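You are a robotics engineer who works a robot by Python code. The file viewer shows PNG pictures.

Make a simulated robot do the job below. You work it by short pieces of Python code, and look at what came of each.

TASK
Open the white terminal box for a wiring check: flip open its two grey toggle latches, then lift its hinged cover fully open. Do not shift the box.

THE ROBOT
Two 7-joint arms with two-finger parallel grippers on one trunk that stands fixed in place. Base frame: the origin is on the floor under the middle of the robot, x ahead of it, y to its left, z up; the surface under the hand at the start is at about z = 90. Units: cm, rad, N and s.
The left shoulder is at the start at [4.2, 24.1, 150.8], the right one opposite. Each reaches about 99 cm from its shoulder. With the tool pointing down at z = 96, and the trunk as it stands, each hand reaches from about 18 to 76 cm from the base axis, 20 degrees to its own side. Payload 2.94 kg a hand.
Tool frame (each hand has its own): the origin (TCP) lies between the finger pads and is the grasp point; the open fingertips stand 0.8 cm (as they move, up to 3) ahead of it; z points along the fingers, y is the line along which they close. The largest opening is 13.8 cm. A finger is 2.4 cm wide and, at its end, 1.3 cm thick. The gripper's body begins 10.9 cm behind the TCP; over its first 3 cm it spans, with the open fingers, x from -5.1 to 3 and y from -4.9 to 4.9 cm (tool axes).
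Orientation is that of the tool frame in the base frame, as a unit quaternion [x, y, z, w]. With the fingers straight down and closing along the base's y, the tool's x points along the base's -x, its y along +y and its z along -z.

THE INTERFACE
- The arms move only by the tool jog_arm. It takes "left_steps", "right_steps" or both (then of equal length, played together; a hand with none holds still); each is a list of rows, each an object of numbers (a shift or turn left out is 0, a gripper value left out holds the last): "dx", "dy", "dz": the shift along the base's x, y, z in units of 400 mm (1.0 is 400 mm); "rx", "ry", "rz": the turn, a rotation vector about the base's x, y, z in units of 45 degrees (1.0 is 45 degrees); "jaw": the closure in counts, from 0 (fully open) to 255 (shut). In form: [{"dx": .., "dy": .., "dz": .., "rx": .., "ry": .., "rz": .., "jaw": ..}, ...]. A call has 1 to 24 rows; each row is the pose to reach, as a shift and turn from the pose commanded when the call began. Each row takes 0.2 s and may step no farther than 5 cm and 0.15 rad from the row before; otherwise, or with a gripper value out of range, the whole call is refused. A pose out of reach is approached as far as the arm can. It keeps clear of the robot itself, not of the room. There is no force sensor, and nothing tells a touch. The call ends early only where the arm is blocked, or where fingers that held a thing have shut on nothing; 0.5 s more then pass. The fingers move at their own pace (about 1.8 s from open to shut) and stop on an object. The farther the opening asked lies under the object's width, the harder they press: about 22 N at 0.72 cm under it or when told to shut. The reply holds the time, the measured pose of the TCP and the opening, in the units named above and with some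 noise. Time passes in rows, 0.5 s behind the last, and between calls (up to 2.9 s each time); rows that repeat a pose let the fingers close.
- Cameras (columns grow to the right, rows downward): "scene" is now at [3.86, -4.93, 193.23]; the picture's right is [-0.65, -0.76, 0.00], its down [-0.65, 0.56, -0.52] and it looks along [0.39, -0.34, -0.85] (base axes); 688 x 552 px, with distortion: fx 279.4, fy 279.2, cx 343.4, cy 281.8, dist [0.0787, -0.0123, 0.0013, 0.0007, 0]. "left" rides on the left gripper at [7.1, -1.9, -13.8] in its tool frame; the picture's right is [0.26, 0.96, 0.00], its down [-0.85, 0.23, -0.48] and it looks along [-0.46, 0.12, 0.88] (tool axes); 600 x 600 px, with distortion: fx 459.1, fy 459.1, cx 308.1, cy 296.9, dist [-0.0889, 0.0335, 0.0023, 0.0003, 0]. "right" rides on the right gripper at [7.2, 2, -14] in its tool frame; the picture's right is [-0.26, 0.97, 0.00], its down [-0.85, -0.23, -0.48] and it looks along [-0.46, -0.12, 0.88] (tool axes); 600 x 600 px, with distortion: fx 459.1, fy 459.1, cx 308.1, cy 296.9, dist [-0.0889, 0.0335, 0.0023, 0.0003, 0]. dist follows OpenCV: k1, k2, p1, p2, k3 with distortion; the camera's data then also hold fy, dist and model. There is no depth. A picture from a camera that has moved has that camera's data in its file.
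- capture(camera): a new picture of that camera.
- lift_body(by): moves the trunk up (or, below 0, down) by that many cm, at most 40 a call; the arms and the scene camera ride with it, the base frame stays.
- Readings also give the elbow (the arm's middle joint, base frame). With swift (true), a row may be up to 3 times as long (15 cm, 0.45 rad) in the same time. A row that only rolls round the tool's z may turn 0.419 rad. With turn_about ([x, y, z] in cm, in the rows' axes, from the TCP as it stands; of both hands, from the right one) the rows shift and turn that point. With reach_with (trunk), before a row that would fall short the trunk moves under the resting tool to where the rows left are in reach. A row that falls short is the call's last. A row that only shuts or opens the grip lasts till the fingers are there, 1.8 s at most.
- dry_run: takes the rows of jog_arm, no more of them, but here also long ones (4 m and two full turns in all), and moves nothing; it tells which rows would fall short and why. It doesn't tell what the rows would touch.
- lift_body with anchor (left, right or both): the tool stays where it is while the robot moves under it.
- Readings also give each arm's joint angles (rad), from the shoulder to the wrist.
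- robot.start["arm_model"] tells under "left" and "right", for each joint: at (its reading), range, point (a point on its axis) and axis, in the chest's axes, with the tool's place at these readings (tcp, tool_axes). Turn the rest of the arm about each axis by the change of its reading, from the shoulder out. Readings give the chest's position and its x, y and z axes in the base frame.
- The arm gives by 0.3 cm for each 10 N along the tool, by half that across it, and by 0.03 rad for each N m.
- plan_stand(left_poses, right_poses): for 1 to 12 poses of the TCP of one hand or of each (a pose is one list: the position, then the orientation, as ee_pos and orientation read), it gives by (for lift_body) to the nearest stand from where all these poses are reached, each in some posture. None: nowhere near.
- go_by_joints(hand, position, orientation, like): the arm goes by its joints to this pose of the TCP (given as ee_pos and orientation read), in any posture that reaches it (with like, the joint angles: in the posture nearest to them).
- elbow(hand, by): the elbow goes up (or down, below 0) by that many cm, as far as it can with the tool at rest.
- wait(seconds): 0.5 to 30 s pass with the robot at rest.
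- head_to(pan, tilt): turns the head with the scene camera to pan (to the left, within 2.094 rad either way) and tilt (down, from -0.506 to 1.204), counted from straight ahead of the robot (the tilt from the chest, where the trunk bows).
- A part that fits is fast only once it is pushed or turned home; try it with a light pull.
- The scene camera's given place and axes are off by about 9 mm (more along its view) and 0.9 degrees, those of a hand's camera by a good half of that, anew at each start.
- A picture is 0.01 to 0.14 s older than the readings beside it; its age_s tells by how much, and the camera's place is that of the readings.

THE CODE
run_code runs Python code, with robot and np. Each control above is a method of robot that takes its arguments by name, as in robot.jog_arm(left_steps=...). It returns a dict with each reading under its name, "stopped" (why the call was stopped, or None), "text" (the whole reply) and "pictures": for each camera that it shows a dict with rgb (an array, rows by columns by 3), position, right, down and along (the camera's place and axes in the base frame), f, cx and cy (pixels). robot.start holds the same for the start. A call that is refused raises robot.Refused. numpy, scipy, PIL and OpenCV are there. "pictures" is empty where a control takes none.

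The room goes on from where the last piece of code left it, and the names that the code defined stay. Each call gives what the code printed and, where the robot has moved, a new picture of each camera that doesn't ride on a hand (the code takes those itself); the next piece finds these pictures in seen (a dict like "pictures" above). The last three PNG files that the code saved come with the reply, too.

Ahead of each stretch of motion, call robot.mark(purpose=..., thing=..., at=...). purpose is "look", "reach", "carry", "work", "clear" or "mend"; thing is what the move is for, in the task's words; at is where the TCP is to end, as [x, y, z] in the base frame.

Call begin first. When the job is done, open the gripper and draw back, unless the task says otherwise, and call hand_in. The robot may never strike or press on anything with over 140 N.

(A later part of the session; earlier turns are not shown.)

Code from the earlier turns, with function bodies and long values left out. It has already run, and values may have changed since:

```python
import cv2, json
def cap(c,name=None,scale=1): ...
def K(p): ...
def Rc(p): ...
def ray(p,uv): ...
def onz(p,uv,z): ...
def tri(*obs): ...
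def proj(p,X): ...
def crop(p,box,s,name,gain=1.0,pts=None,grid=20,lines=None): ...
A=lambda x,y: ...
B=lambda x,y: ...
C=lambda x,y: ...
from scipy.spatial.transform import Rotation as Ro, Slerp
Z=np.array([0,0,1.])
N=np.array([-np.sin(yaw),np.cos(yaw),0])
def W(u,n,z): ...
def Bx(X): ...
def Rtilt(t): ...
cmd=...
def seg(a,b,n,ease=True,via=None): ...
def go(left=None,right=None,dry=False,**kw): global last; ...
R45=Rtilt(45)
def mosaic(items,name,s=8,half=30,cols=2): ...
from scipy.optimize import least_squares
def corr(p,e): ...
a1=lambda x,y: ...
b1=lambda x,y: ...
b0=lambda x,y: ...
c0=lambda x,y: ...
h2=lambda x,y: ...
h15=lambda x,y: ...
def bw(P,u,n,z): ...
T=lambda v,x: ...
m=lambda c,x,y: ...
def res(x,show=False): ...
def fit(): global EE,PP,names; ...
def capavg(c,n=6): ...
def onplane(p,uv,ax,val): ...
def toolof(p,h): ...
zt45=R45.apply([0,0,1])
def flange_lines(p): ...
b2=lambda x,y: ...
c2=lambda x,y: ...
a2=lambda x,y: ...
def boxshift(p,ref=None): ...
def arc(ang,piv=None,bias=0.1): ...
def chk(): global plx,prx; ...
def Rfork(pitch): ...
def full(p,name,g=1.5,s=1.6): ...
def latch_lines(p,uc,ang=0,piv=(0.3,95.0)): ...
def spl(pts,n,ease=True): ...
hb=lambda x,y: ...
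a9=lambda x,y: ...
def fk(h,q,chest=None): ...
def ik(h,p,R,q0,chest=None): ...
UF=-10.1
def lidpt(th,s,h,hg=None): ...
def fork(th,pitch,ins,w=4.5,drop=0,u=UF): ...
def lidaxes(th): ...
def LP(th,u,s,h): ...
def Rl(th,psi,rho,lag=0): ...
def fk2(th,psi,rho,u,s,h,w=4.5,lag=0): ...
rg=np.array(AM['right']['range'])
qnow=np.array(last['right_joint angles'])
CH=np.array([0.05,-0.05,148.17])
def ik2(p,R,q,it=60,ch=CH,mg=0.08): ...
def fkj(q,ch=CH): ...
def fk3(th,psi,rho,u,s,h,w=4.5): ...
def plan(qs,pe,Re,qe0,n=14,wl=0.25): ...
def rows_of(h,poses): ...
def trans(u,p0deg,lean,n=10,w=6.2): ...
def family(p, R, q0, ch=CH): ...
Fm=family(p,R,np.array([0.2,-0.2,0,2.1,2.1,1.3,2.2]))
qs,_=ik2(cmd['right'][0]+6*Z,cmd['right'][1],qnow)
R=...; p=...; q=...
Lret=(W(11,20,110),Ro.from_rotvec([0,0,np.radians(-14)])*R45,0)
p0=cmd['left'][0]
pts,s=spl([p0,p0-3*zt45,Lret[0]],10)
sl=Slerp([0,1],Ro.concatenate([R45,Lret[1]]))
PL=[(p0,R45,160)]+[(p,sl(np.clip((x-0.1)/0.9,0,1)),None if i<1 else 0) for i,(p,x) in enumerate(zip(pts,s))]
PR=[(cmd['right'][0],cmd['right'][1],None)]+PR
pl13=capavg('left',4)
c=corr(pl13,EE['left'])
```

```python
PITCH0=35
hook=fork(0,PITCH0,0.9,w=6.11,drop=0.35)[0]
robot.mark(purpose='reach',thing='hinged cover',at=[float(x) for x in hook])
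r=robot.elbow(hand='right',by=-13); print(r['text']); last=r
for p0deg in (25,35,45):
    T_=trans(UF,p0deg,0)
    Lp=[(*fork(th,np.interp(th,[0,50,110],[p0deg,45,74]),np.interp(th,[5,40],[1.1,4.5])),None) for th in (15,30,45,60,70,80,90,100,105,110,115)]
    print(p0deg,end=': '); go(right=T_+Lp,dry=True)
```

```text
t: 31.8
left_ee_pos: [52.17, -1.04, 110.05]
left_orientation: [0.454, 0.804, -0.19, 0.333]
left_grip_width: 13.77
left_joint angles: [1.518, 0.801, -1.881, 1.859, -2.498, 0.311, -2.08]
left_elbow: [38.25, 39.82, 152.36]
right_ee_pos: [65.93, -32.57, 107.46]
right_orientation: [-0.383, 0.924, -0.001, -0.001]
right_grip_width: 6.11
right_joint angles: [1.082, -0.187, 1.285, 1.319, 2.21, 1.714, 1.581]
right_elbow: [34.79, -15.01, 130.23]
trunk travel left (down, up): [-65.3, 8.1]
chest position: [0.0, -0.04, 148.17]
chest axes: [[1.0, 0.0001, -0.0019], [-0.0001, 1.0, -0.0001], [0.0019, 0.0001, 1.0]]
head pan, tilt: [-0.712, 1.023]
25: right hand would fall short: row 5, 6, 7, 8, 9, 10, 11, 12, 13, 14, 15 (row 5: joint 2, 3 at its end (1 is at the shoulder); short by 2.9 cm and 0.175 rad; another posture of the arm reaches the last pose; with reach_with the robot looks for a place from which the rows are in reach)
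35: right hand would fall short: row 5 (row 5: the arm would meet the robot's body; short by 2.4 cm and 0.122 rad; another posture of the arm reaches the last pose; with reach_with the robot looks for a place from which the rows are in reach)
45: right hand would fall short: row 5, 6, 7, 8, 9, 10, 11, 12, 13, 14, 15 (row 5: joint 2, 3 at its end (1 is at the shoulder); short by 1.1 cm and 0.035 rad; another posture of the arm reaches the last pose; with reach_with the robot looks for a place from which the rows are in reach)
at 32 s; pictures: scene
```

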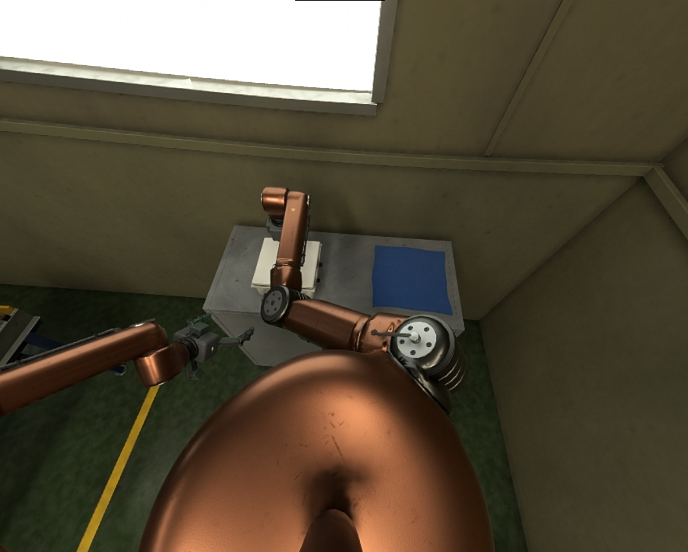

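```python
def trans(u,p0deg,lean,n=14,w=6.11,ey=1.0,ub=0.5):
    p0=cmd['right'][0]
    hook=fork(0,p0deg,0.9,w=w,drop=0.35,u=u)[0]; pre=hook+1.5*N
    pts,s=spl([p0,W(-1.5+ub*(u+1.5),-5,106.2),pre+2.8*Z+0.3*N,pre],n)
    out=[]
    for p,x in zip(pts,s):
        y=np.clip(x/0.92,0,1)
        out.append((p,Ro.from_rotvec(N*np.radians(lean)*np.sin(np.pi*y))*Rfork(90-(90-p0deg)*y**ey),None))
    return out,hook
for p0deg in (30,40):
  for lean in (0,15,-15):
    for ey,ub in ((1,.5),(0.7,.5),(1.5,.5),(1,.95)):
        T_,hk=trans(UF,p0deg,lean,ey=ey,ub=ub)
        Lp=[(*fork(th,np.interp(th,[0,50,110],[p0deg,45,74]),np.interp(th,[5,40],[1.1,4.5])),None) for th in (0,20,40,60,80,100,110,115)]
        print(p0deg,lean,ey,ub,end=': '); print(robot.dry_run(right_steps=rows_of('right',T_+Lp))['text'][:150])
q=np.array(last['right_joint angles'])
for p,R,j in trans(UF,35,0)[0]:
    q,e=ik2(p,R,q); print(q,round(e,2),fkj(q)[3][3],Bx(p+R.apply([0,4.3,2.9])),Bx(p+R.apply([0,3.05,2.9])))
```

```text
30 0 1 0.5: right hand would fall short: row 6 (row 6: the arm would meet the robot's body; short by 1.9 cm and 0.105 rad; another posture of the arm reaches the 
30 0 0.7 0.5: right hand would fall short: row 5 (row 5: the arm would meet the robot's body; short by 1.0 cm and 0.052 rad; another posture of the arm reaches the 
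30 0 1.5 0.5: right hand would fall short: row 7, 8, 9, 10, 11, 12, 13, 14, 15, 16, 17, 18 (row 7: joint 2, 3 at its end (1 is at the shoulder); short by 1.9 cm and
30 0 1 0.95: right hand would fall short: row 6, 7, 8, 9, 10, 11, 12, 13, 14, 15, 16, 17, 18 (row 6: joint 2, 3 at its end (1 is at the shoulder); short by 1.0 cm 
30 15 1 0.5: right hand would fall short: row 7 (row 7: the arm would meet the robot's body; short by 2.2 cm and 0.122 rad; another posture of the arm reaches the 
30 15 0.7 0.5: every row is in reach
30 15 1.5 0.5: right hand would fall short: row 7 (row 7: the arm would meet the robot's body; short by 1.0 cm and 0.052 rad; another posture of the arm reaches the 
30 15 1 0.95: right hand would fall short: row 8 (row 8: the arm would meet the robot's body; short by 2.1 cm and 0.122 rad; another posture of the arm reaches the 
30 -15 1 0.5: right hand would fall short: row 6, 7, 8, 9, 10, 11, 12, 13, 14, 15, 16, 17, 18 (row 6: joint 2, 3 at its end (1 is at the shoulder); short by 1.5 cm 
30 -15 0.7 0.5: right hand would fall short: row 5, 6, 7, 8, 9, 10, 11, 12, 13, 14, 15, 16, 17, 18 (row 5: joint 2, 3 at its end (1 is at the shoulder); short by 1.1 
30 -15 1.5 0.5: right hand would fall short: row 7, 8, 9, 10, 11, 12, 13, 14, 15, 16, 17, 18 (row 7: joint 2, 3 at its end (1 is at the shoulder); short by 1.9 cm and
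30 -15 1 0.95: right hand would fall short: row 6, 7, 8, 9, 10, 11, 12, 13, 14, 15, 16, 17, 18 (row 6: joint 2, 3 at its end (1 is at the shoulder); short by 0.8 cm 
40 0 1 0.5: right hand would fall short: row 6 (row 6: the arm would meet the robot's body; short by 0.9 cm and 0.035 rad; another posture of the arm reaches the 
40 0 0.7 0.5: right hand would fall short: row 6, 7, 8, 9, 10, 11, 12, 13, 14, 15, 16, 17, 18 (row 6: joint 2, 3 at its end (1 is at the shoulder); short by 2.0 cm 
40 0 1.5 0.5: right hand would fall short: row 7, 8, 9, 10, 11, 12, 13, 14, 15, 16, 17, 18 (row 7: joint 2, 3 at its end (1 is at the shoulder); short by 1.1 cm and
40 0 1 0.95: right hand would fall short: row 7, 8, 9, 10, 11, 12, 13, 14, 15, 16, 17, 18 (row 7: joint 2, 3 at its end (1 is at the shoulder); short by 1.9 cm and
40 15 1 0.5: right hand would fall short: row 7 (row 7: the arm would meet the robot's body; short by 2.1 cm and 0.105 rad; another posture of the arm reaches the 
40 15 0.7 0.5: right hand would fall short: row 6 (row 6: the arm would meet the robot's body; short by 0.9 cm and 0.035 rad; another posture of the arm reaches the 
40 15 1.5 0.5: right hand would fall short: row 7 (row 7: the arm would meet the robot's body; short by 0.7 cm and 0.035 rad; another posture of the arm reaches the 
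40 15 1 0.95: right hand would fall short: row 8 (row 8: the arm would meet the robot's body; short by 1.9 cm and 0.105 rad; another posture of the arm reaches the 
40 -15 1 0.5: right hand would fall short: row 6, 7, 8, 9, 10, 11, 12, 13, 14, 15, 16, 17, 18 (row 6: joint 2, 3 at its end (1 is at the shoulder); short by 0.6 cm 
40 -15 0.7 0.5: right hand would fall short: row 6, 7, 8, 9, 10, 11, 12, 13, 14, 15, 16, 17, 18 (row 6: joint 2, 3 at its end (1 is at the shoulder); short by 2.1 cm 
40 -15 1.5 0.5: right hand would fall short: row 7, 8, 9, 10, 11, 12, 13, 14, 15, 16, 17, 18 (row 7: joint 2, 3 at its end (1 is at the shoulder); short by 1.0 cm and
40 -15 1 0.95: right hand would fall short: row 7, 8, 9, 10, 11, 12, 13, 14, 15, 16, 17, 18 (row 7: joint 2, 3 at its end (1 is at the shoulder); short by 1.6 cm and
[ 1.07 -0.2   1.28  1.34  2.21  1.71  1.58] 0.01 [ 34.51 -14.54 129.92] [ -1.65  -7.51 104.59] [ -1.65  -8.76 104.6 ]
[ 1.05 -0.25  1.26  1.42  2.22  1.69  1.56] 0.0 [ 33.39 -13.03 129.04] [ -2.05  -6.97 104.28] [ -2.05  -8.21 104.36]
[ 0.85 -0.23  0.97  1.51  2.41  1.77  1.65] 0.0 [ 30.22 -14.93 124.2 ] [ -2.68  -6.16 103.82] [ -2.68  -7.4  103.98]
[ 0.78 -0.3   0.92  1.63  2.41  1.72  1.64] 0.0 [ 27.66 -12.78 122.58] [ -3.49  -5.14 103.25] [ -3.49  -6.37 103.51]
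[ 0.61 -0.29  0.7   1.74  2.51  1.72  1.73] 0.02 [ 23.73 -14.   118.97] [ -4.42  -4.   102.61] [ -4.42  -5.19 102.99]
[ 0.46 -0.28  0.53  1.85  2.56  1.68  1.81] 0.01 [ 19.61 -14.8  116.26] [ -5.45  -2.79 101.95] [ -5.45  -3.93 102.45]
[ 0.31 -0.27  0.38  1.95  2.57  1.61  1.88] 0.01 [ 15.19 -15.32 114.18] [ -6.62  -1.4  101.32] [ -6.62  -2.48 101.94]
[ 0.16 -0.31  0.27  2.05  2.52  1.5   1.92] 0.01 [ 10.37 -13.93 113.19] [ -8.03   0.33 100.81] [ -8.03  -0.68 101.55]
[ 0.02 -0.31  0.14  2.12  2.47  1.39  1.99] 0.01 [  5.83 -13.96 112.45] [ -9.26   1.78 100.33] [ -9.26   0.85 101.17]
[-0.08 -0.31  0.06  2.14  2.4   1.27  2.06] 0.0 [  2.47 -13.69 112.35] [-9.97  2.43 99.81] [ -9.97   1.59 100.73]
[-0.14 -0.3   0.01  2.12  2.33  1.17  2.14] 0.0 [  0.63 -13.85 112.32] [-10.1    2.19  99.14] [-10.1    1.44 100.14]
[-0.16 -0.29 -0.01  2.08  2.29  1.11  2.2 ] 0.0 [ -0.13 -14.12 112.27] [-10.12   1.9   97.93] [-10.12   1.18  98.96]
[-0.16 -0.29 -0.01  2.06  2.29  1.09  2.22] 0.01 [ -0.17 -14.32 112.21] [-10.11   1.76  96.96] [-10.11   1.05  97.99]
[-0.16 -0.29 -0.    2.05  2.29  1.09  2.23] 0.0 [ -0.15 -14.4  112.19] [-10.1    1.69  96.62] [-10.1    0.98  97.64]
at 32 s; pictures: scene
```

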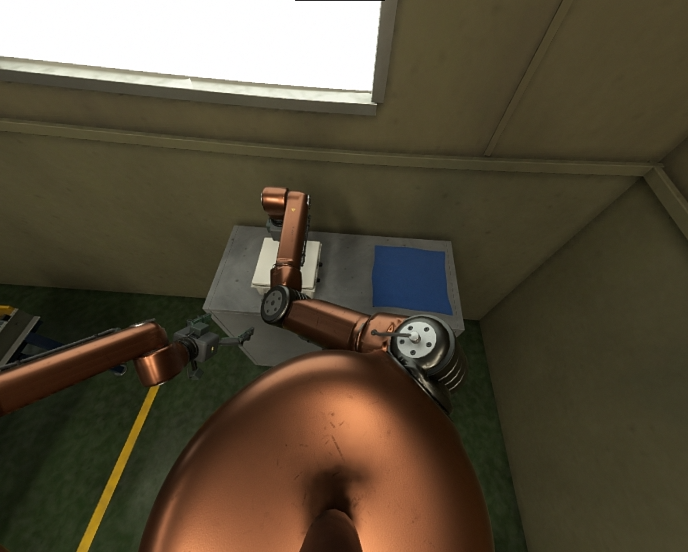

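```python
qs=np.array(last['right_joint angles'])
for p0deg in (25,35):
  for dn,dz in ((3,4),(3,7)):
    p,R=fork(0,p0deg,0.9,w=6.11,drop=0.35); p=p+dn*N+dz*Z
    Fm=family(p,R,np.array([0.2,-0.2,0,2.1,2.1,1.3,2.2]))
    for qe in Fm[::-2][1:5]:
        fs=[fkj(qs+(qe-qs)*s) for s in np.linspace(0,1,11)]
        ps=np.array([f[0] for f in fs])
        dl=(ps[-1]-ps[0])/np.linalg.norm(ps[-1]-ps[0]); dev=np.linalg.norm(np.cross(ps-ps[0],dl),axis=1).max()
        print(p0deg,dz,qe,fkj(qe)[3][3],round(dev,1),'\n    lowtip',[Bx(f[0]+f[1]@[0,4.3,2.9]).round(0).astype(int).tolist() for f in fs])
```

```text
25 4 [-0.23 -0.2  -0.2   2.12  2.09  1.11  2.41] [ -2.78 -16.74 111.82] 16.0 
    lowtip [[-2, -8, 105], [-7, -10, 102], [-12, -12, 101], [-16, -14, 100], [-18, -14, 100], [-19, -14, 100], [-19, -13, 100], [-17, -10, 100], [-15, -7, 100], [-13, -3, 100], [-10, 3, 101]]
25 4 [-0.18 -0.06 -0.28  2.12  2.13  1.25  2.49] [ -1.47 -21.71 110.92] 17.0 
    lowtip [[-2, -8, 105], [-7, -11, 103], [-12, -13, 102], [-16, -15, 102], [-18, -16, 103], [-19, -16, 103], [-19, -15, 103], [-17, -12, 103], [-15, -8, 102], [-13, -3, 101], [-10, 3, 101]]
25 4 [-0.12  0.07 -0.37  2.11  2.18  1.39  2.58] [  0.49 -26.54 110.69] 18.0 
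    lowtip [[-2, -8, 105], [-7, -11, 104], [-12, -14, 104], [-16, -16, 105], [-18, -17, 105], [-19, -17, 106], [-18, -16, 106], [-17, -14, 106], [-15, -10, 104], [-12, -4, 103], [-10, 3, 101]]
25 4 [-0.05  0.2  -0.45  2.11  2.25  1.52  2.67] [  3.03 -31.04 111.14] 18.9 
    lowtip [[-2, -8, 105], [-7, -12, 105], [-12, -15, 106], [-16, -18, 107], [-18, -19, 108], [-18, -19, 109], [-17, -17, 109], [-16, -15, 108], [-14, -11, 106], [-12, -5, 104], [-10, 3, 101]]
25 7 [-0.22 -0.21 -0.21  2.18  2.11  1.15  2.34] [ -2.31 -16.3  111.87] 15.6 
    lowtip [[-2, -8, 105], [-7, -10, 103], [-12, -12, 101], [-15, -14, 101], [-18, -14, 101], [-19, -14, 102], [-18, -12, 102], [-17, -10, 102], [-15, -7, 103], [-13, -2, 103], [-10, 3, 104]]
25 7 [-0.16 -0.07 -0.28  2.18  2.15  1.29  2.42] [ -0.93 -21.35 110.91] 16.8 
    lowtip [[-2, -8, 105], [-7, -11, 103], [-12, -13, 103], [-16, -15, 103], [-18, -16, 104], [-19, -15, 104], [-19, -14, 105], [-17, -12, 105], [-15, -8, 105], [-13, -3, 104], [-10, 3, 104]]
25 7 [-0.1   0.06 -0.36  2.18  2.2   1.43  2.5 ] [  1.08 -26.28 110.66] 18.1 
    lowtip [[-2, -8, 105], [-7, -11, 104], [-12, -14, 104], [-16, -16, 105], [-18, -17, 106], [-19, -17, 107], [-18, -16, 108], [-17, -13, 107], [-15, -9, 107], [-12, -4, 105], [-10, 3, 104]]
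25 7 [-0.03  0.19 -0.44  2.18  2.26  1.57  2.59] [  3.65 -30.88 111.14] 19.3 
    lowtip [[-2, -8, 105], [-7, -12, 105], [-12, -15, 106], [-16, -17, 108], [-18, -18, 109], [-18, -18, 110], [-17, -17, 111], [-16, -14, 110], [-14, -10, 109], [-12, -4, 106], [-10, 3, 104]]
35 4 [-0.14 -0.17 -0.13  2.16  2.31  1.29  2.27] [  0.14 -18.28 111.26] 14.4 
    lowtip [[-2, -8, 105], [-7, -10, 103], [-11, -12, 102], [-14, -13, 101], [-16, -14, 101], [-17, -13, 101], [-17, -12, 101], [-16, -10, 101], [-14, -6, 101], [-12, -2, 101], [-10, 3, 101]]
35 4 [-0.1  -0.03 -0.21  2.15  2.36  1.42  2.37] [  1.49 -23.35 110.66] 15.7 
    lowtip [[-2, -8, 105], [-7, -11, 104], [-11, -13, 103], [-14, -15, 103], [-16, -15, 104], [-17, -15, 104], [-17, -14, 104], [-16, -11, 104], [-14, -8, 103], [-12, -3, 102], [-10, 3, 101]]
35 4 [-0.04  0.11 -0.29  2.15  2.42  1.54  2.48] [  3.41 -28.25 110.8 ] 16.9 
    lowtip [[-2, -8, 105], [-7, -11, 104], [-11, -14, 105], [-14, -16, 105], [-16, -17, 106], [-17, -17, 107], [-17, -15, 107], [-15, -13, 106], [-14, -9, 105], [-12, -4, 103], [-10, 3, 101]]
35 4 [ 0.02  0.24 -0.37  2.14  2.49  1.64  2.59] [  5.83 -32.77 111.65] 18.0 
    lowtip [[-2, -8, 105], [-7, -12, 105], [-11, -15, 106], [-14, -17, 108], [-16, -18, 109], [-16, -18, 110], [-16, -17, 110], [-14, -14, 109], [-13, -10, 107], [-11, -4, 104], [-10, 3, 101]]
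35 7 [-0.12 -0.18 -0.13  2.22  2.31  1.35  2.2 ] [  0.99 -17.72 111.34] 13.9 
    lowtip [[-2, -8, 105], [-6, -10, 103], [-11, -12, 102], [-14, -13, 102], [-16, -13, 102], [-17, -13, 103], [-17, -11, 103], [-16, -9, 103], [-14, -6, 103], [-12, -2, 103], [-10, 3, 104]]
35 7 [-0.07 -0.04 -0.2   2.22  2.36  1.48  2.3 ] [  2.39 -22.87 110.69] 15.4 
    lowtip [[-2, -8, 105], [-7, -11, 104], [-11, -13, 104], [-14, -14, 104], [-16, -15, 105], [-17, -15, 105], [-17, -13, 106], [-16, -11, 105], [-14, -7, 105], [-12, -3, 104], [-10, 3, 104]]
35 7 [-0.02  0.1  -0.27  2.21  2.42  1.59  2.41] [  4.33 -27.85 110.81] 16.9 
    lowtip [[-2, -8, 105], [-7, -11, 105], [-11, -14, 105], [-14, -16, 106], [-16, -17, 107], [-17, -16, 108], [-17, -15, 108], [-15, -12, 108], [-14, -9, 107], [-12, -3, 105], [-10, 3, 104]]
35 7 [ 0.04  0.23 -0.35  2.21  2.5   1.7   2.53] [  6.71 -32.46 111.68] 18.4 
    lowtip [[-2, -8, 105], [-7, -12, 105], [-11, -15, 107], [-14, -17, 108], [-16, -18, 110], [-16, -18, 111], [-16, -16, 111], [-14, -14, 111], [-13, -10, 109], [-11, -4, 107], [-10, 3, 104]]
at 32 s; pictures: none, as the robot has not moved
```

```python
p,R=fork(0,35,0.9,w=6.11,drop=0.35); p=p+3*N+5.5*Z
qe,e=ik2(p,R,np.array([-0.03,0.1,-0.28,2.18,2.42,1.56,2.45])); print(qe,e)
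robot.mark(purpose='reach',thing='hinged cover',at=[float(x) for x in p])
r=robot.go_by_joints(hand='right',position=[float(x) for x in p],orientation=[float(x) for x in R.as_quat()],like=[float(x) for x in qe]); print(r['text']); last=r
cmd['right']=[p,R,142]
print(Bx(r['right_ee_pos']),Bx(p))
pl14=capavg('left',4); pr14=capavg('right',4)
c=corr(pr14,EE['right'])
crop(pr14,(0,0,600,600),2,'a',1.4,lines=latch_lines(c,PP['lu'],80)+latch_lines(c,-PP['lu'],80)+flange_lines(c),grid=50)
full(pl14,'b',1.4)
```

```text
[-0.03  0.1  -0.28  2.18  2.42  1.56  2.44] 0.0007975164479208074
t: 35.1
left_ee_pos: [52.15, -0.94, 110.07]
left_orientation: [0.454, 0.804, -0.19, 0.333]
left_grip_width: 13.77
left_joint angles: [1.52, 0.801, -1.881, 1.859, -2.498, 0.311, -2.08]
left_elbow: [38.25, 39.82, 152.36]
right_ee_pos: [49.19, -27.96, 107.25]
right_orientation: [-0.341, 0.818, -0.428, 0.176]
right_grip_width: 6.11
right_joint angles: [-0.024, 0.122, -0.291, 2.183, 2.429, 1.58, 2.456]
right_elbow: [3.93, -28.52, 110.95]
trunk travel left (down, up): [-65.3, 8.1]
chest position: [-0.02, -0.05, 148.14]
chest axes: [[1.0, 0.0, -0.0018], [0.0, 1.0, 0.0], [0.0018, 0.0, 1.0]]
head pan, tilt: [-0.712, 1.023]
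[-10.01   3.17 107.25] [-10.1   3.1 107.3]
at 35 s; pictures: scene, a.png, b.png
```

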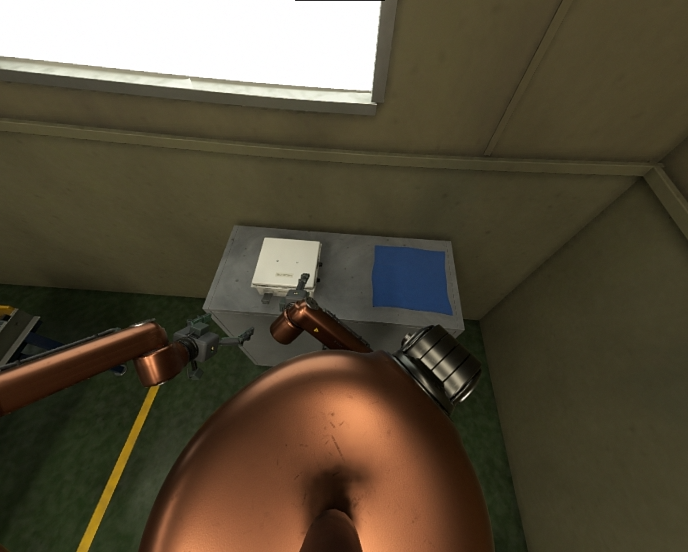

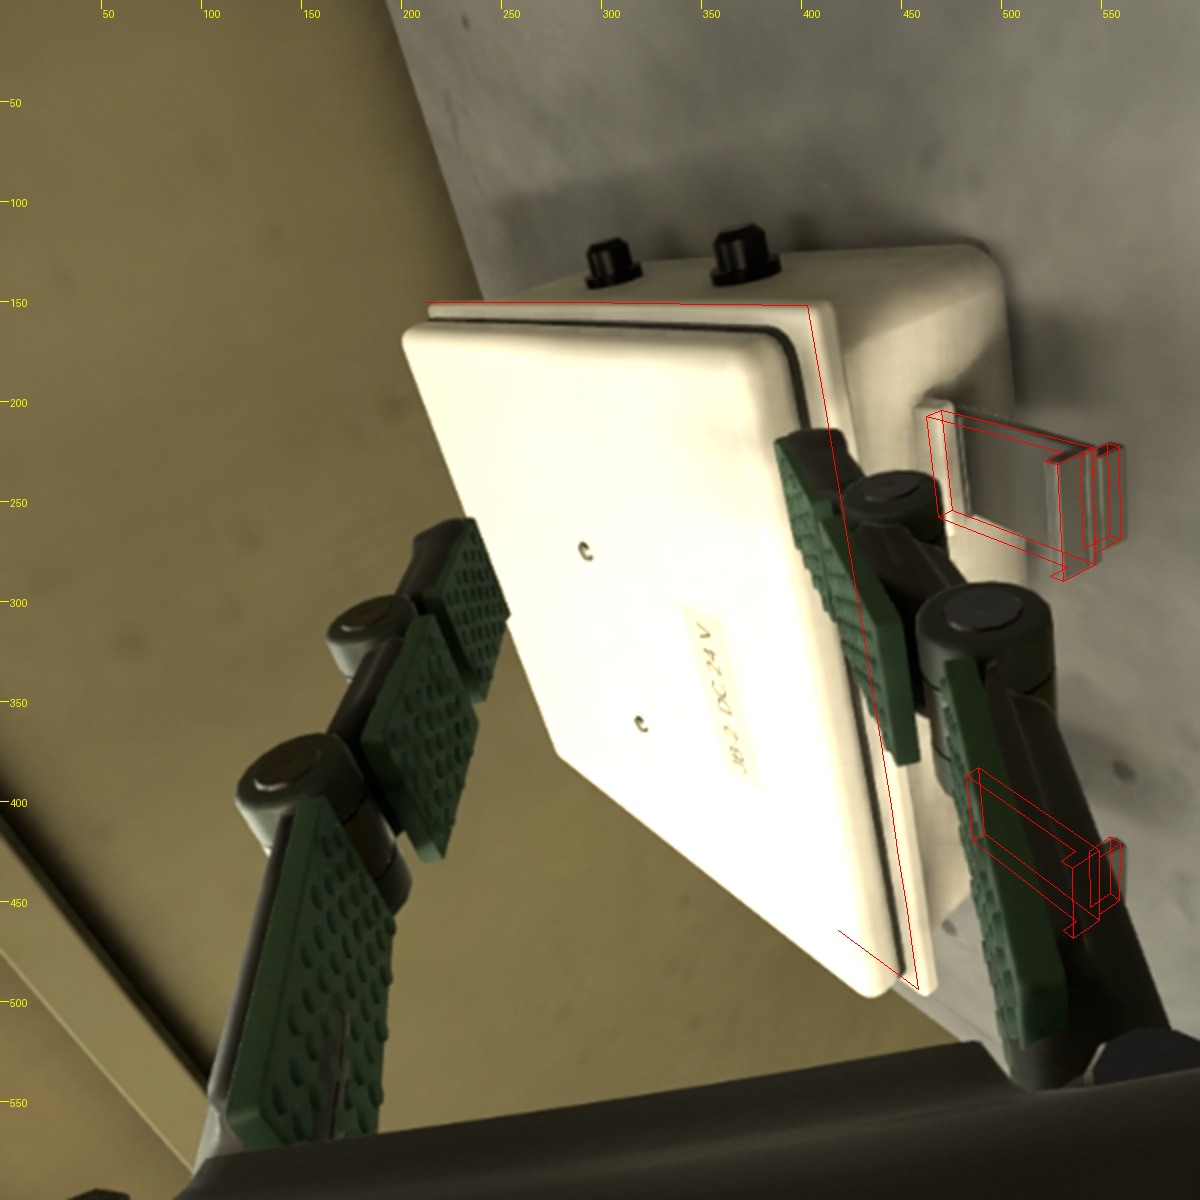

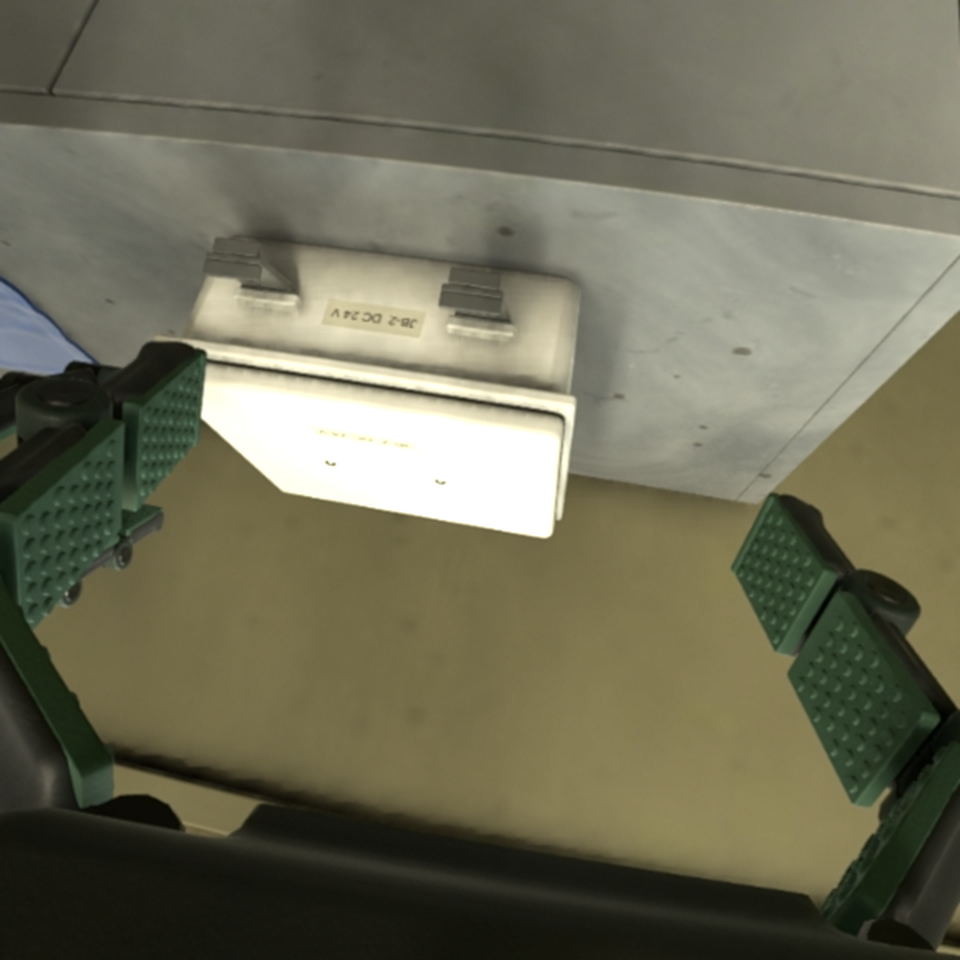

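```python
hook,R35=fork(0,35,1.3,w=6.11,drop=0.35)
pts,s=spl([cmd['right'][0],hook+1.9*N+1.2*Z,hook+1.0*N+0.1*Z,hook],8)
P=[(p,R35,None) for p in pts]
Lp=[(*fork(th,np.interp(th,[0,50,110],[35,45,74]),np.interp(th,[5,40],[1.1,4.5])),None) for th in (10,20,30,40,50,60,70,80,90,100,110,115)]
go(right=P+Lp,dry=True)
robot.mark(purpose='reach',thing='hinged cover',at=[float(x) for x in hook])
go(right=P)
pl15=capavg('left',4); pr15=capavg('right',4)
c=corr(pr15,EE['right']); t_=toolof(pr15,'right')
print(Bx(t_[0]),Bx(t_[0]+t_[1].apply([0,3.055,2.8])))
crop(pr15,(300,100,560,360),4,'a',1.4,lines=flange_lines(c)+[proj(c,[W(u,0,98.43) for u in(-12.37,-9,-5)])],grid=20)
crop(pl15,(20,130,220,290),5,'b',1.4)
```

```text
every row is in reach
right box [-10.2   -0.34 101.59] err [-0.1  -0.11  0.01] rot err [-2.  3. -0.] w 6.11 q [-0.016, 0.154, -0.25, 2.007, 2.471, 1.435, 2.553] elb [4.45, -30.07, 110.88]
stopped None t 37.3 chest [0.03, -0.07, 148.13]
[-10.12  -0.07 101.51] [-10.13  -0.61  97.4 ]
at 37 s; pictures: scene, a.png, b.png
```

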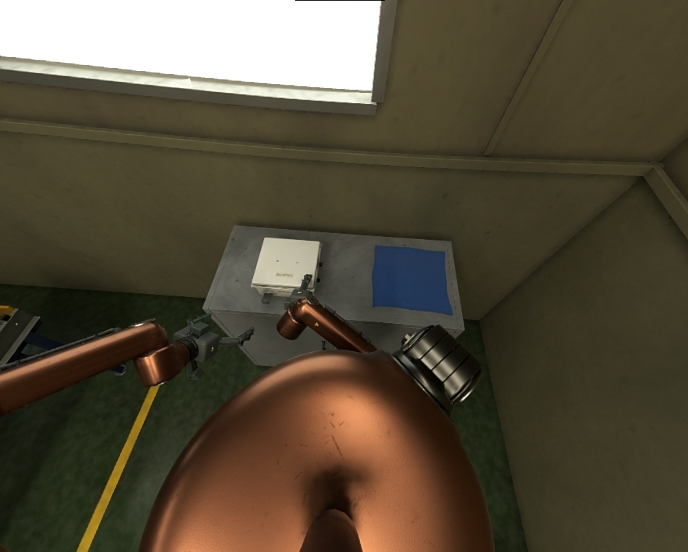

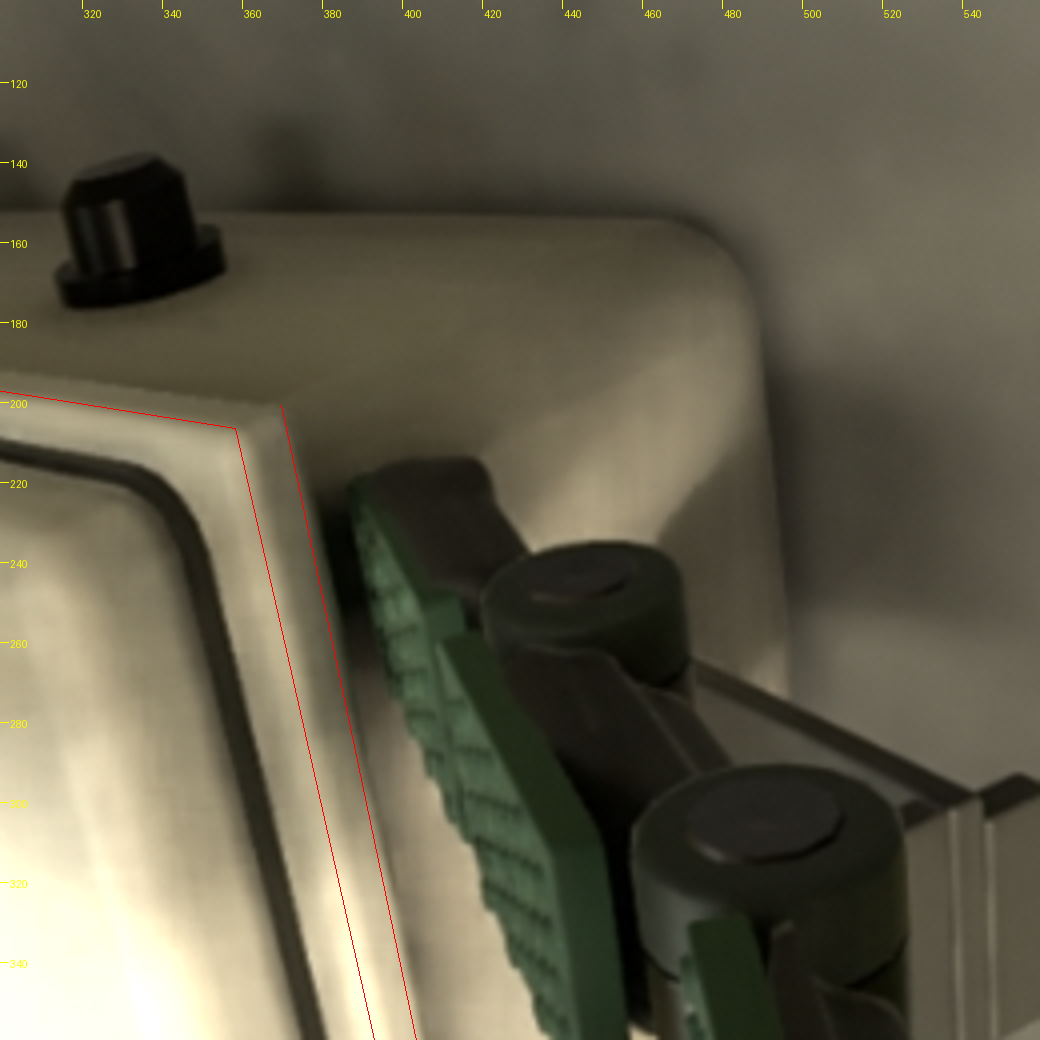

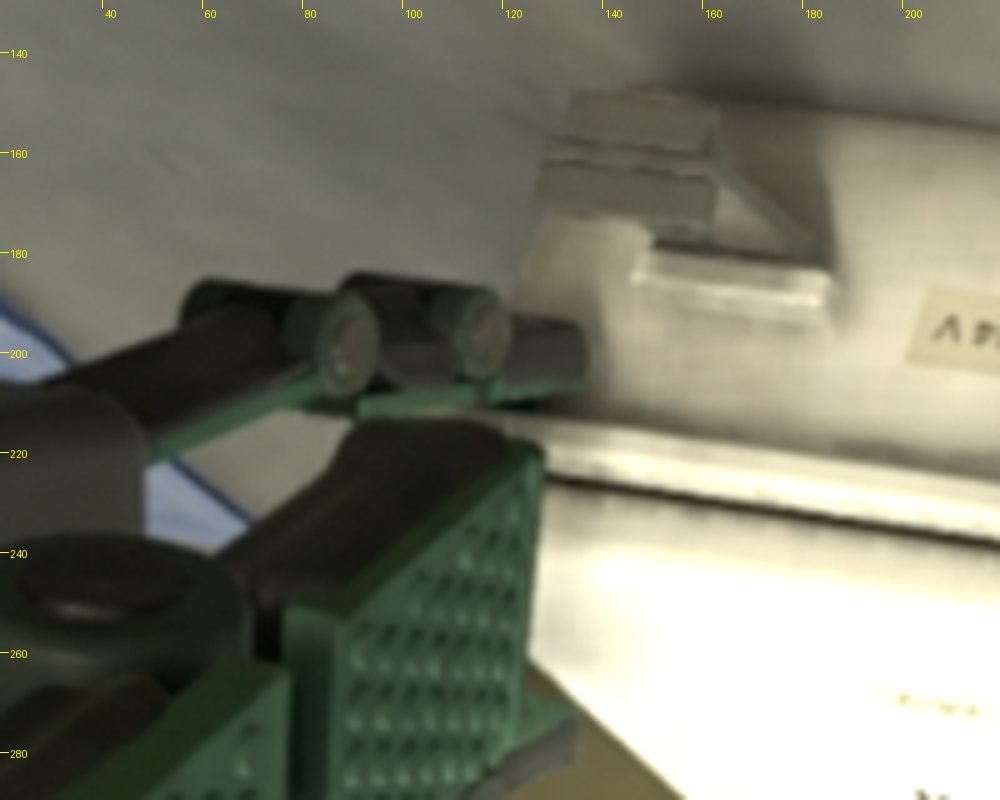

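```python
def baseshift(p,ref=None):
    ref=ref or pl14
    def g(q):
        a=np.log(cv2.cvtColor(q['rgb'].astype(np.float32),cv2.COLOR_RGB2GRAY)+5); return a-cv2.GaussianBlur(a,(0,0),4)
    out=[]
    for (x0,y0,x1,y1) in [(195,180,270,215),(270,160,370,220),(420,200,480,285),(290,130,340,160)]:
        a=g(ref)[y0:y1,x0:x1].copy();b=g(p)[y0:y1,x0:x1].copy()
        M=np.eye(2,3,dtype=np.float32)
        try: cv2.findTransformECC(a,b,M,cv2.MOTION_TRANSLATION); out.append([round(float(v),2) for v in M[:,2]])
        except Exception as e: out.append(None)
    print('px shift (label, left latch | table, table), 11 px/cm:',out)
def lid_lines(p,th,hg=None):
    hw=PP['hw']; f=lambda u,s,h:W(u,*lidpt(th,s,h,hg))
    L=[]
    for h in (0,0.55):
        L.append(proj(p,[f(u,0,h) for u in np.linspace(-hw,hw,12)]))
    for u in(-hw,hw): L.append(proj(p,[f(u,s,0) for s in np.linspace(0,PP['D'],12)]))
    return L
def look(th,hg=None):
    global plx,prx
    plx=capavg('left',4); prx=capavg('right',4); baseshift(plx)
    crop(plx,(0,100,440,540),2,'a',1.3,lines=lid_lines(corr(plx,EE['left']),th,hg),grid=50)
    crop(prx,(0,0,600,600),2,'b',1.4,lines=lid_lines(corr(prx,EE['right']),th,hg),grid=50)
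    shots[th]=(plx,prx)
shots={}
robot.mark(purpose='work',thing='hinged cover',at=[float(x) for x in fork(105,72,4.5)[0]])
go(right=[(*fork(th,35,1.12,w=6.11),None) for th in (0,1.2,2.6,4)])
look(4)
```

```text
right box [-10.2   -0.31 103.54] err [-0.1   0.01 -0.11] rot err [2. 4. 2.] w 6.14 q [-0.009, 0.148, -0.234, 2.054, 2.482, 1.47, 2.508] elb [4.53, -29.44, 111.04]
stopped None t 38.6 chest [0.04, -0.03, 148.14]
px shift (label, left latch | table, table), 11 px/cm: [[-0.34, 0.06], [-0.39, 0.16], [-0.25, 0.05], [-0.34, 0.04]]
at 39 s; pictures: scene, a.png, b.png
```

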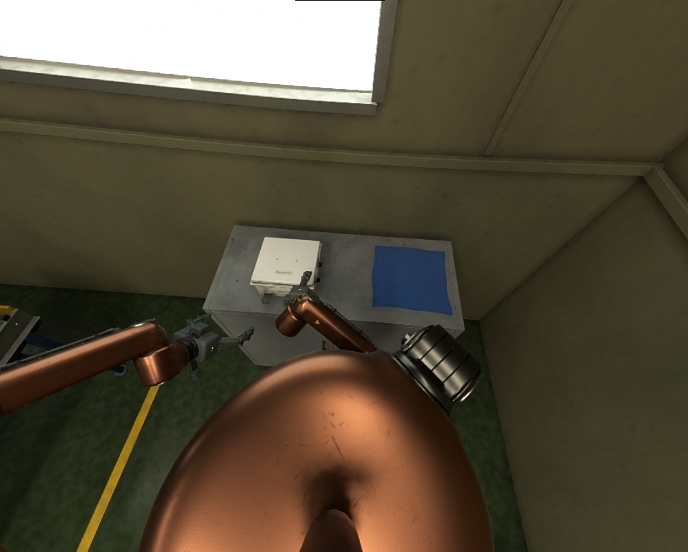

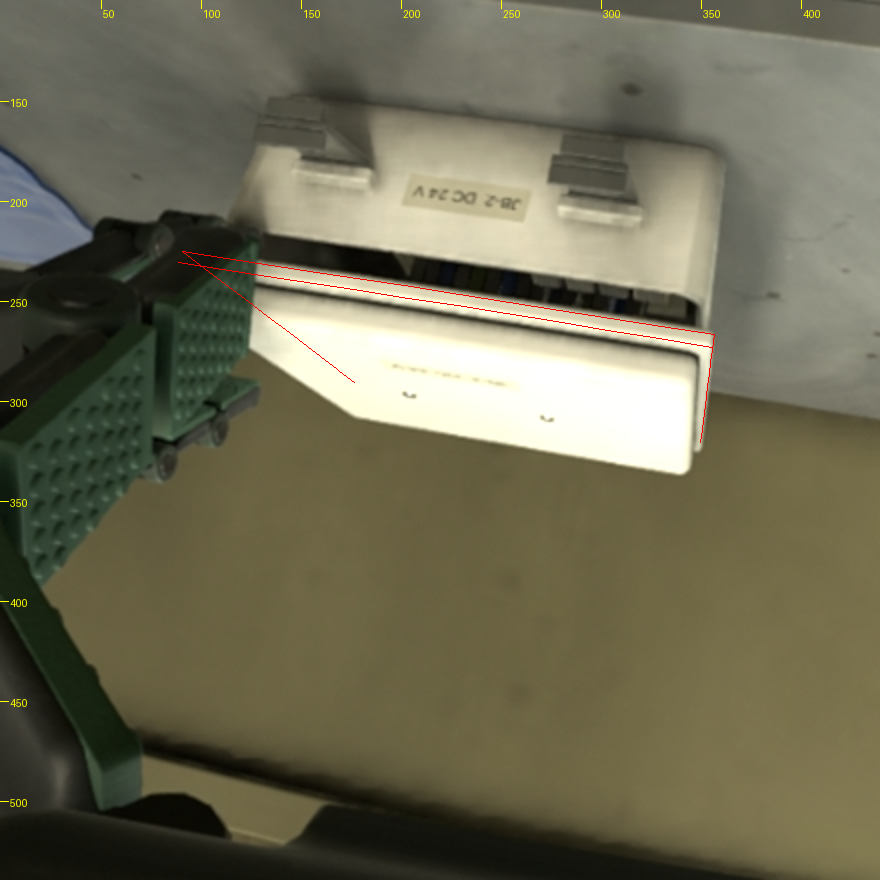

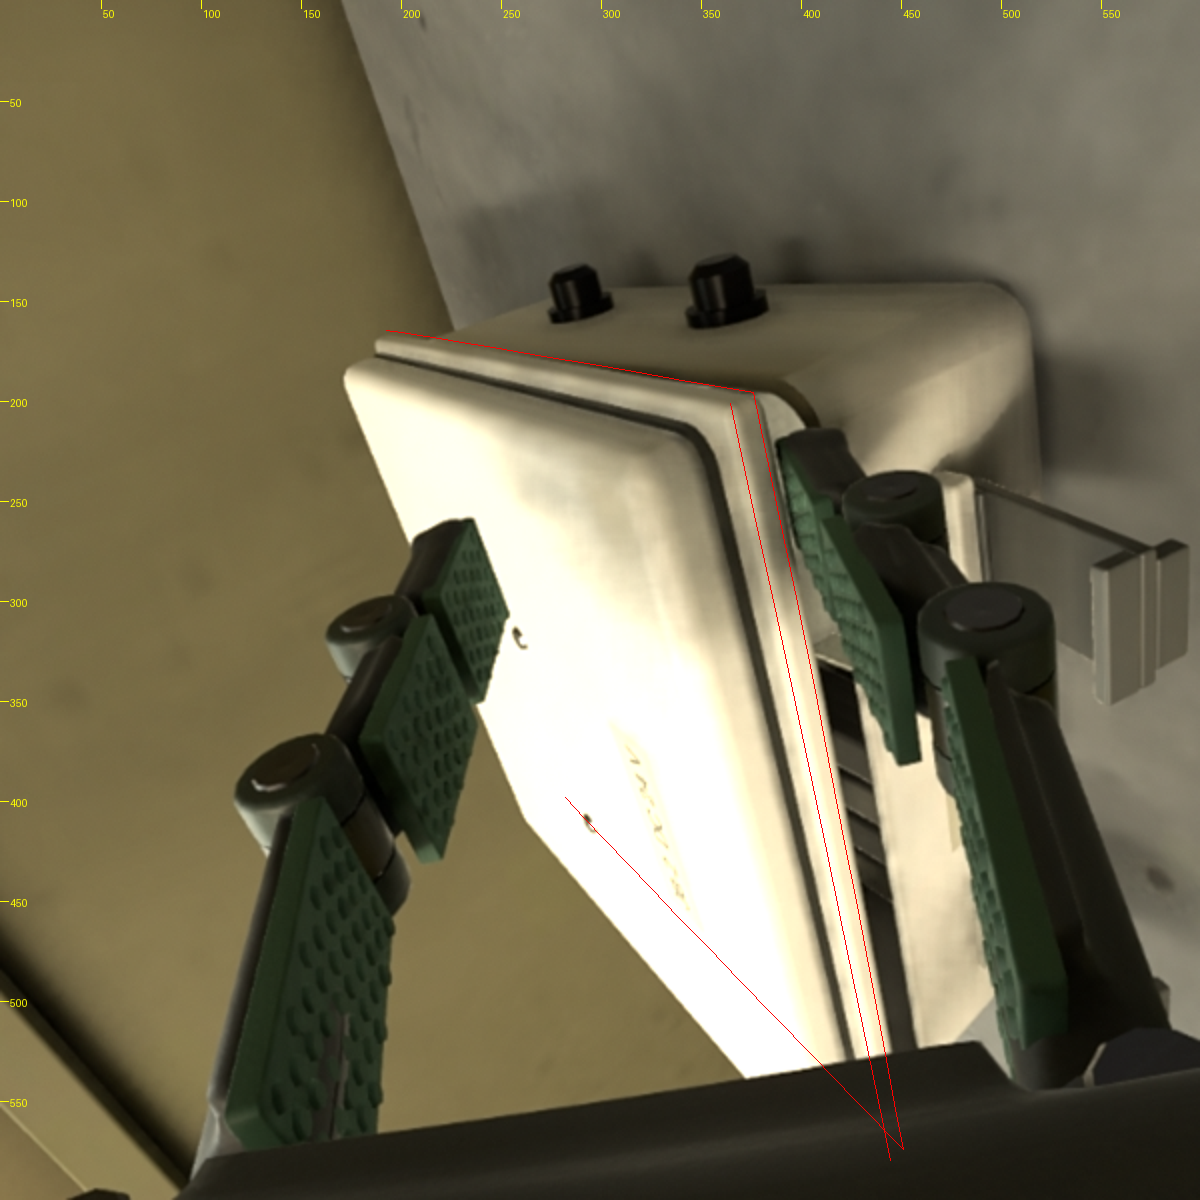

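```python
P=[(*fork(th,np.interp(th,[4,40],[35,45]),np.interp(th,[6,20,40],[1.12,1.6,2.6]),w=6.11),None) for th in (6.5,10,14.5,19.5,24.5,29.5,34,37.5,40)]
go(right=P)
look(40)
```

```text
right box [-10.02  -7.23 116.34] err [ 0.08  0.19 -0.1 ] rot err [-1.  4.  4.] w 6.14 q [0.286, -0.091, 0.246, 2.152, 2.588, 1.665, 1.904] elb [15.07, -21.63, 113.13]
stopped None t 40.8 chest [0.04, -0.03, 148.13]
px shift (label, left latch | table, table), 11 px/cm: [[-1.32, 1.41], [-2.06, 1.14], [-0.09, 0.17], [-0.35, 0.15]]
at 41 s; pictures: scene, a.png, b.png
```

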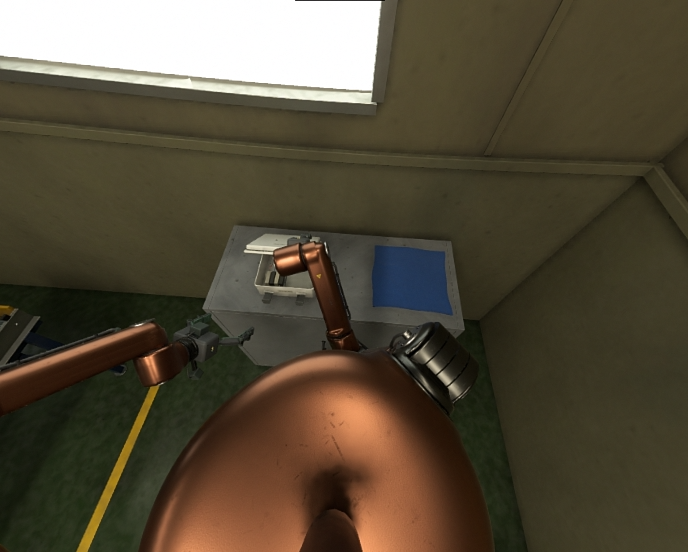

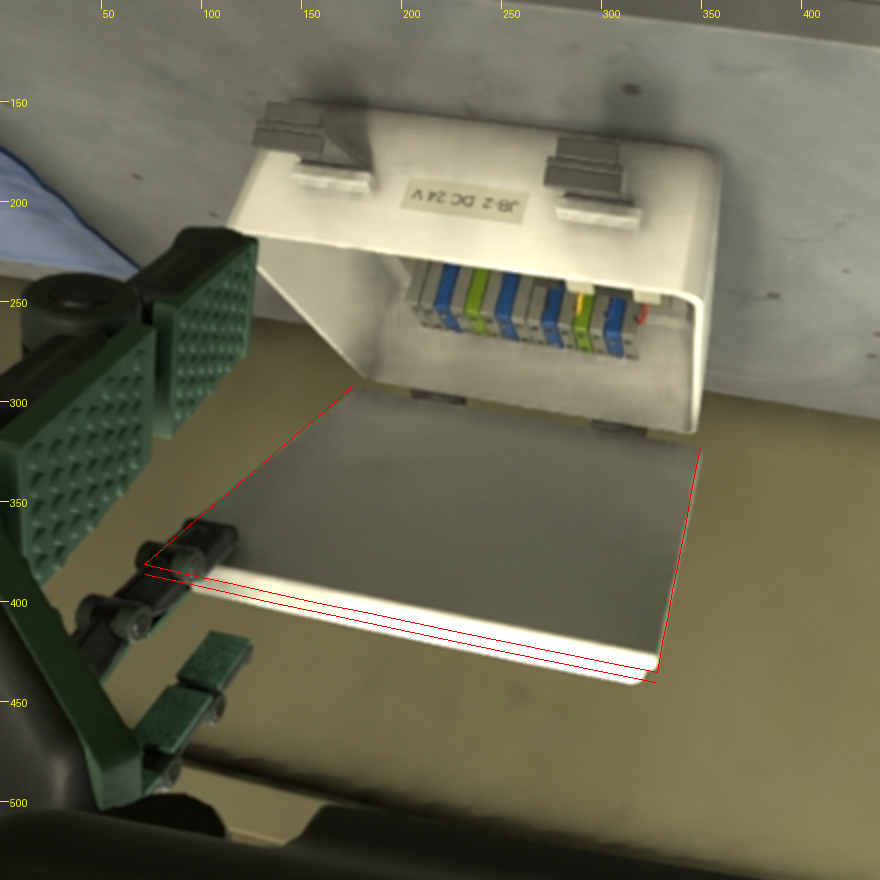

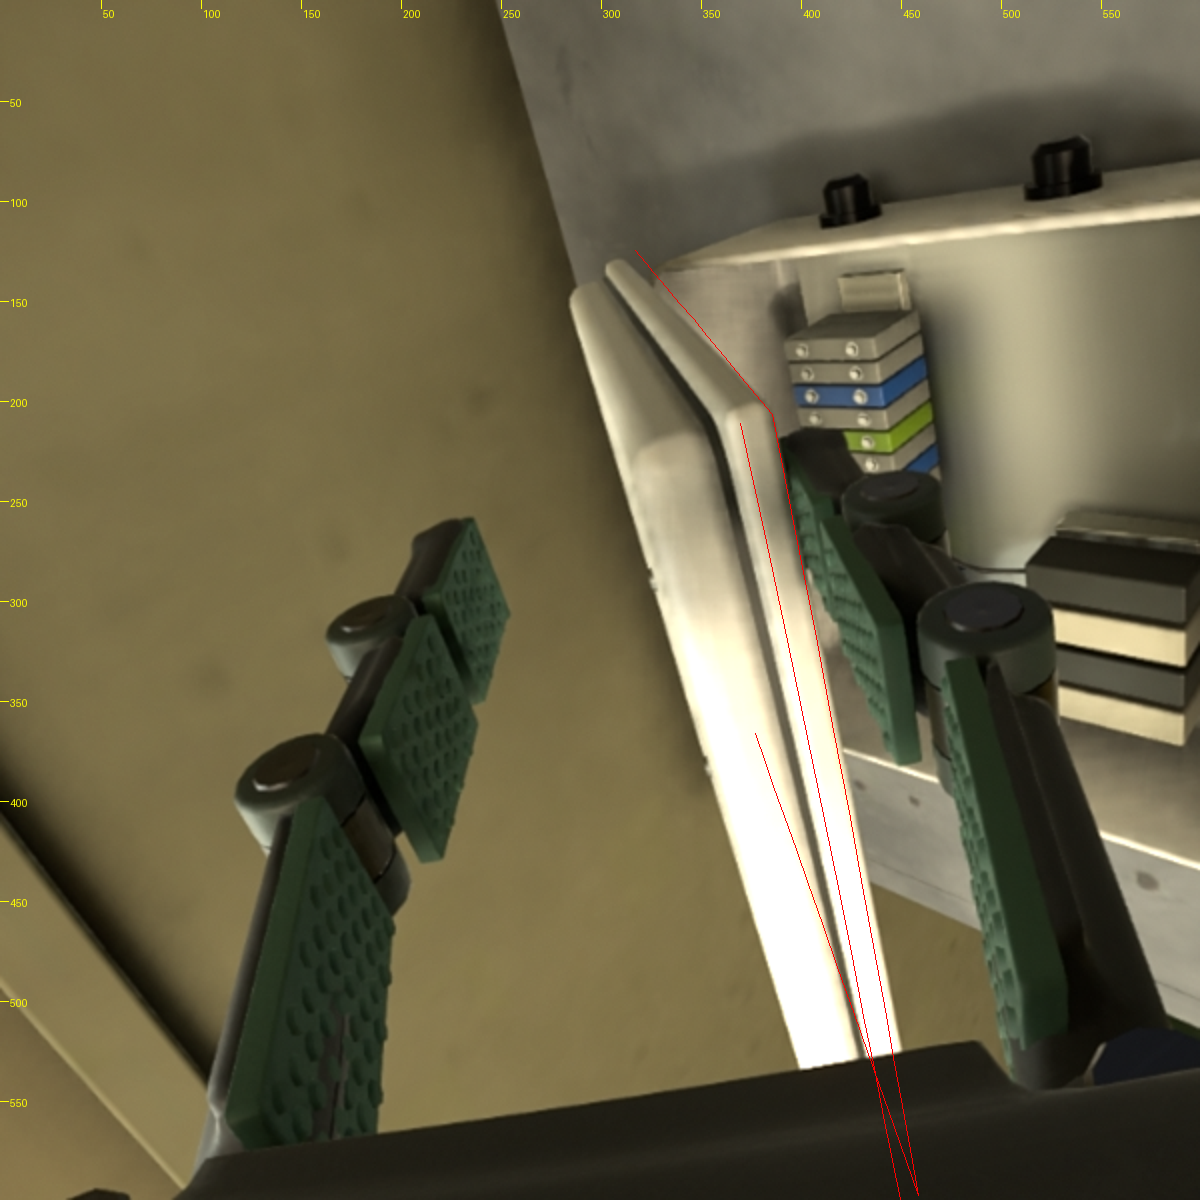

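```python
def patchshift(p,ref,box):
    def g(q):
        a=np.log(cv2.cvtColor(q['rgb'].astype(np.float32),cv2.COLOR_RGB2GRAY)+5); return a-cv2.GaussianBlur(a,(0,0),3)
    x0,y0,x1,y1=box; a=g(ref)[y0:y1,x0:x1].copy(); b=g(p)
    r=cv2.matchTemplate(b[y0-14:y1+14,x0-14:x1+14],a,cv2.TM_CCOEFF_NORMED); _,mx,_,loc=cv2.minMaxLoc(r)
    M=np.array([[1,0,x0+loc[0]-14],[0,1,y0+loc[1]-14]],np.float32)
    cv2.findTransformECC(a,b,M,cv2.MOTION_TRANSLATION); return M[:,2]-[x0,y0]
def moved(X,d):
    b=Bx(X)-[0,-12,0]; c,s=np.cos(d[2]),np.sin(d[2]); return W(c*b[0]-s*b[1]+d[0],s*b[0]+c*b[1]-12+d[1],b[2])
def boxpose(p):
    c=corr(pl14,EE['left']); t=(patchshift(p,pl14,(420,200,480,285))+patchshift(p,pl14,(295,132,335,158)))/2
    fe=[((200,183,268,213),W(0,-1.08,94.9)),((272,165,318,198),W(6.48,4.8,95.6)),((124,146,164,174),W(-6.48,4.8,95.6)),((282,201,322,213),W(6.48,0,95.3)),((146,182,186,193),W(-6.48,0,95.3))]
    sh=[patchshift(p,pl14,b)-t for b,_ in fe]
    s=least_squares(lambda d:np.concatenate([proj(c,moved(X,d))[0]-proj(c,X)[0]-o for (b,X),o in zip(fe,sh)]),np.zeros(3))
    print('shifts',np.round(sh,2).tolist(),'box centre du,dn',s.x[:2],'yaw deg',round(np.degrees(s.x[2]),2),'res',np.abs(s.fun).max().round(2)); return s.x
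boxpose(shots[4][0]); d40=boxpose(shots[40][0])
crop(shots[40][0],(270,290,370,450),7,'a',1.2,grid=10)
crop(shots[40][1],(270,110,420,260),7,'b',1.4,grid=10)
```

```text
shifts [[-0.04, -0.02], [-0.12, -0.0], [-0.16, -0.37], [0.08, 0.48], [-0.3, 0.46]] box centre du,dn [-0.03 -0.01] yaw deg -0.09 res 0.47
shifts [[-1.12, 1.24], [-2.27, 0.78], [-0.75, 1.96], [-0.38, 1.54], [-0.8, 2.26]] box centre du,dn [-0.03 -0.28] yaw deg 0.55 res 1.06
at 41 s; pictures: a.png, b.png
```

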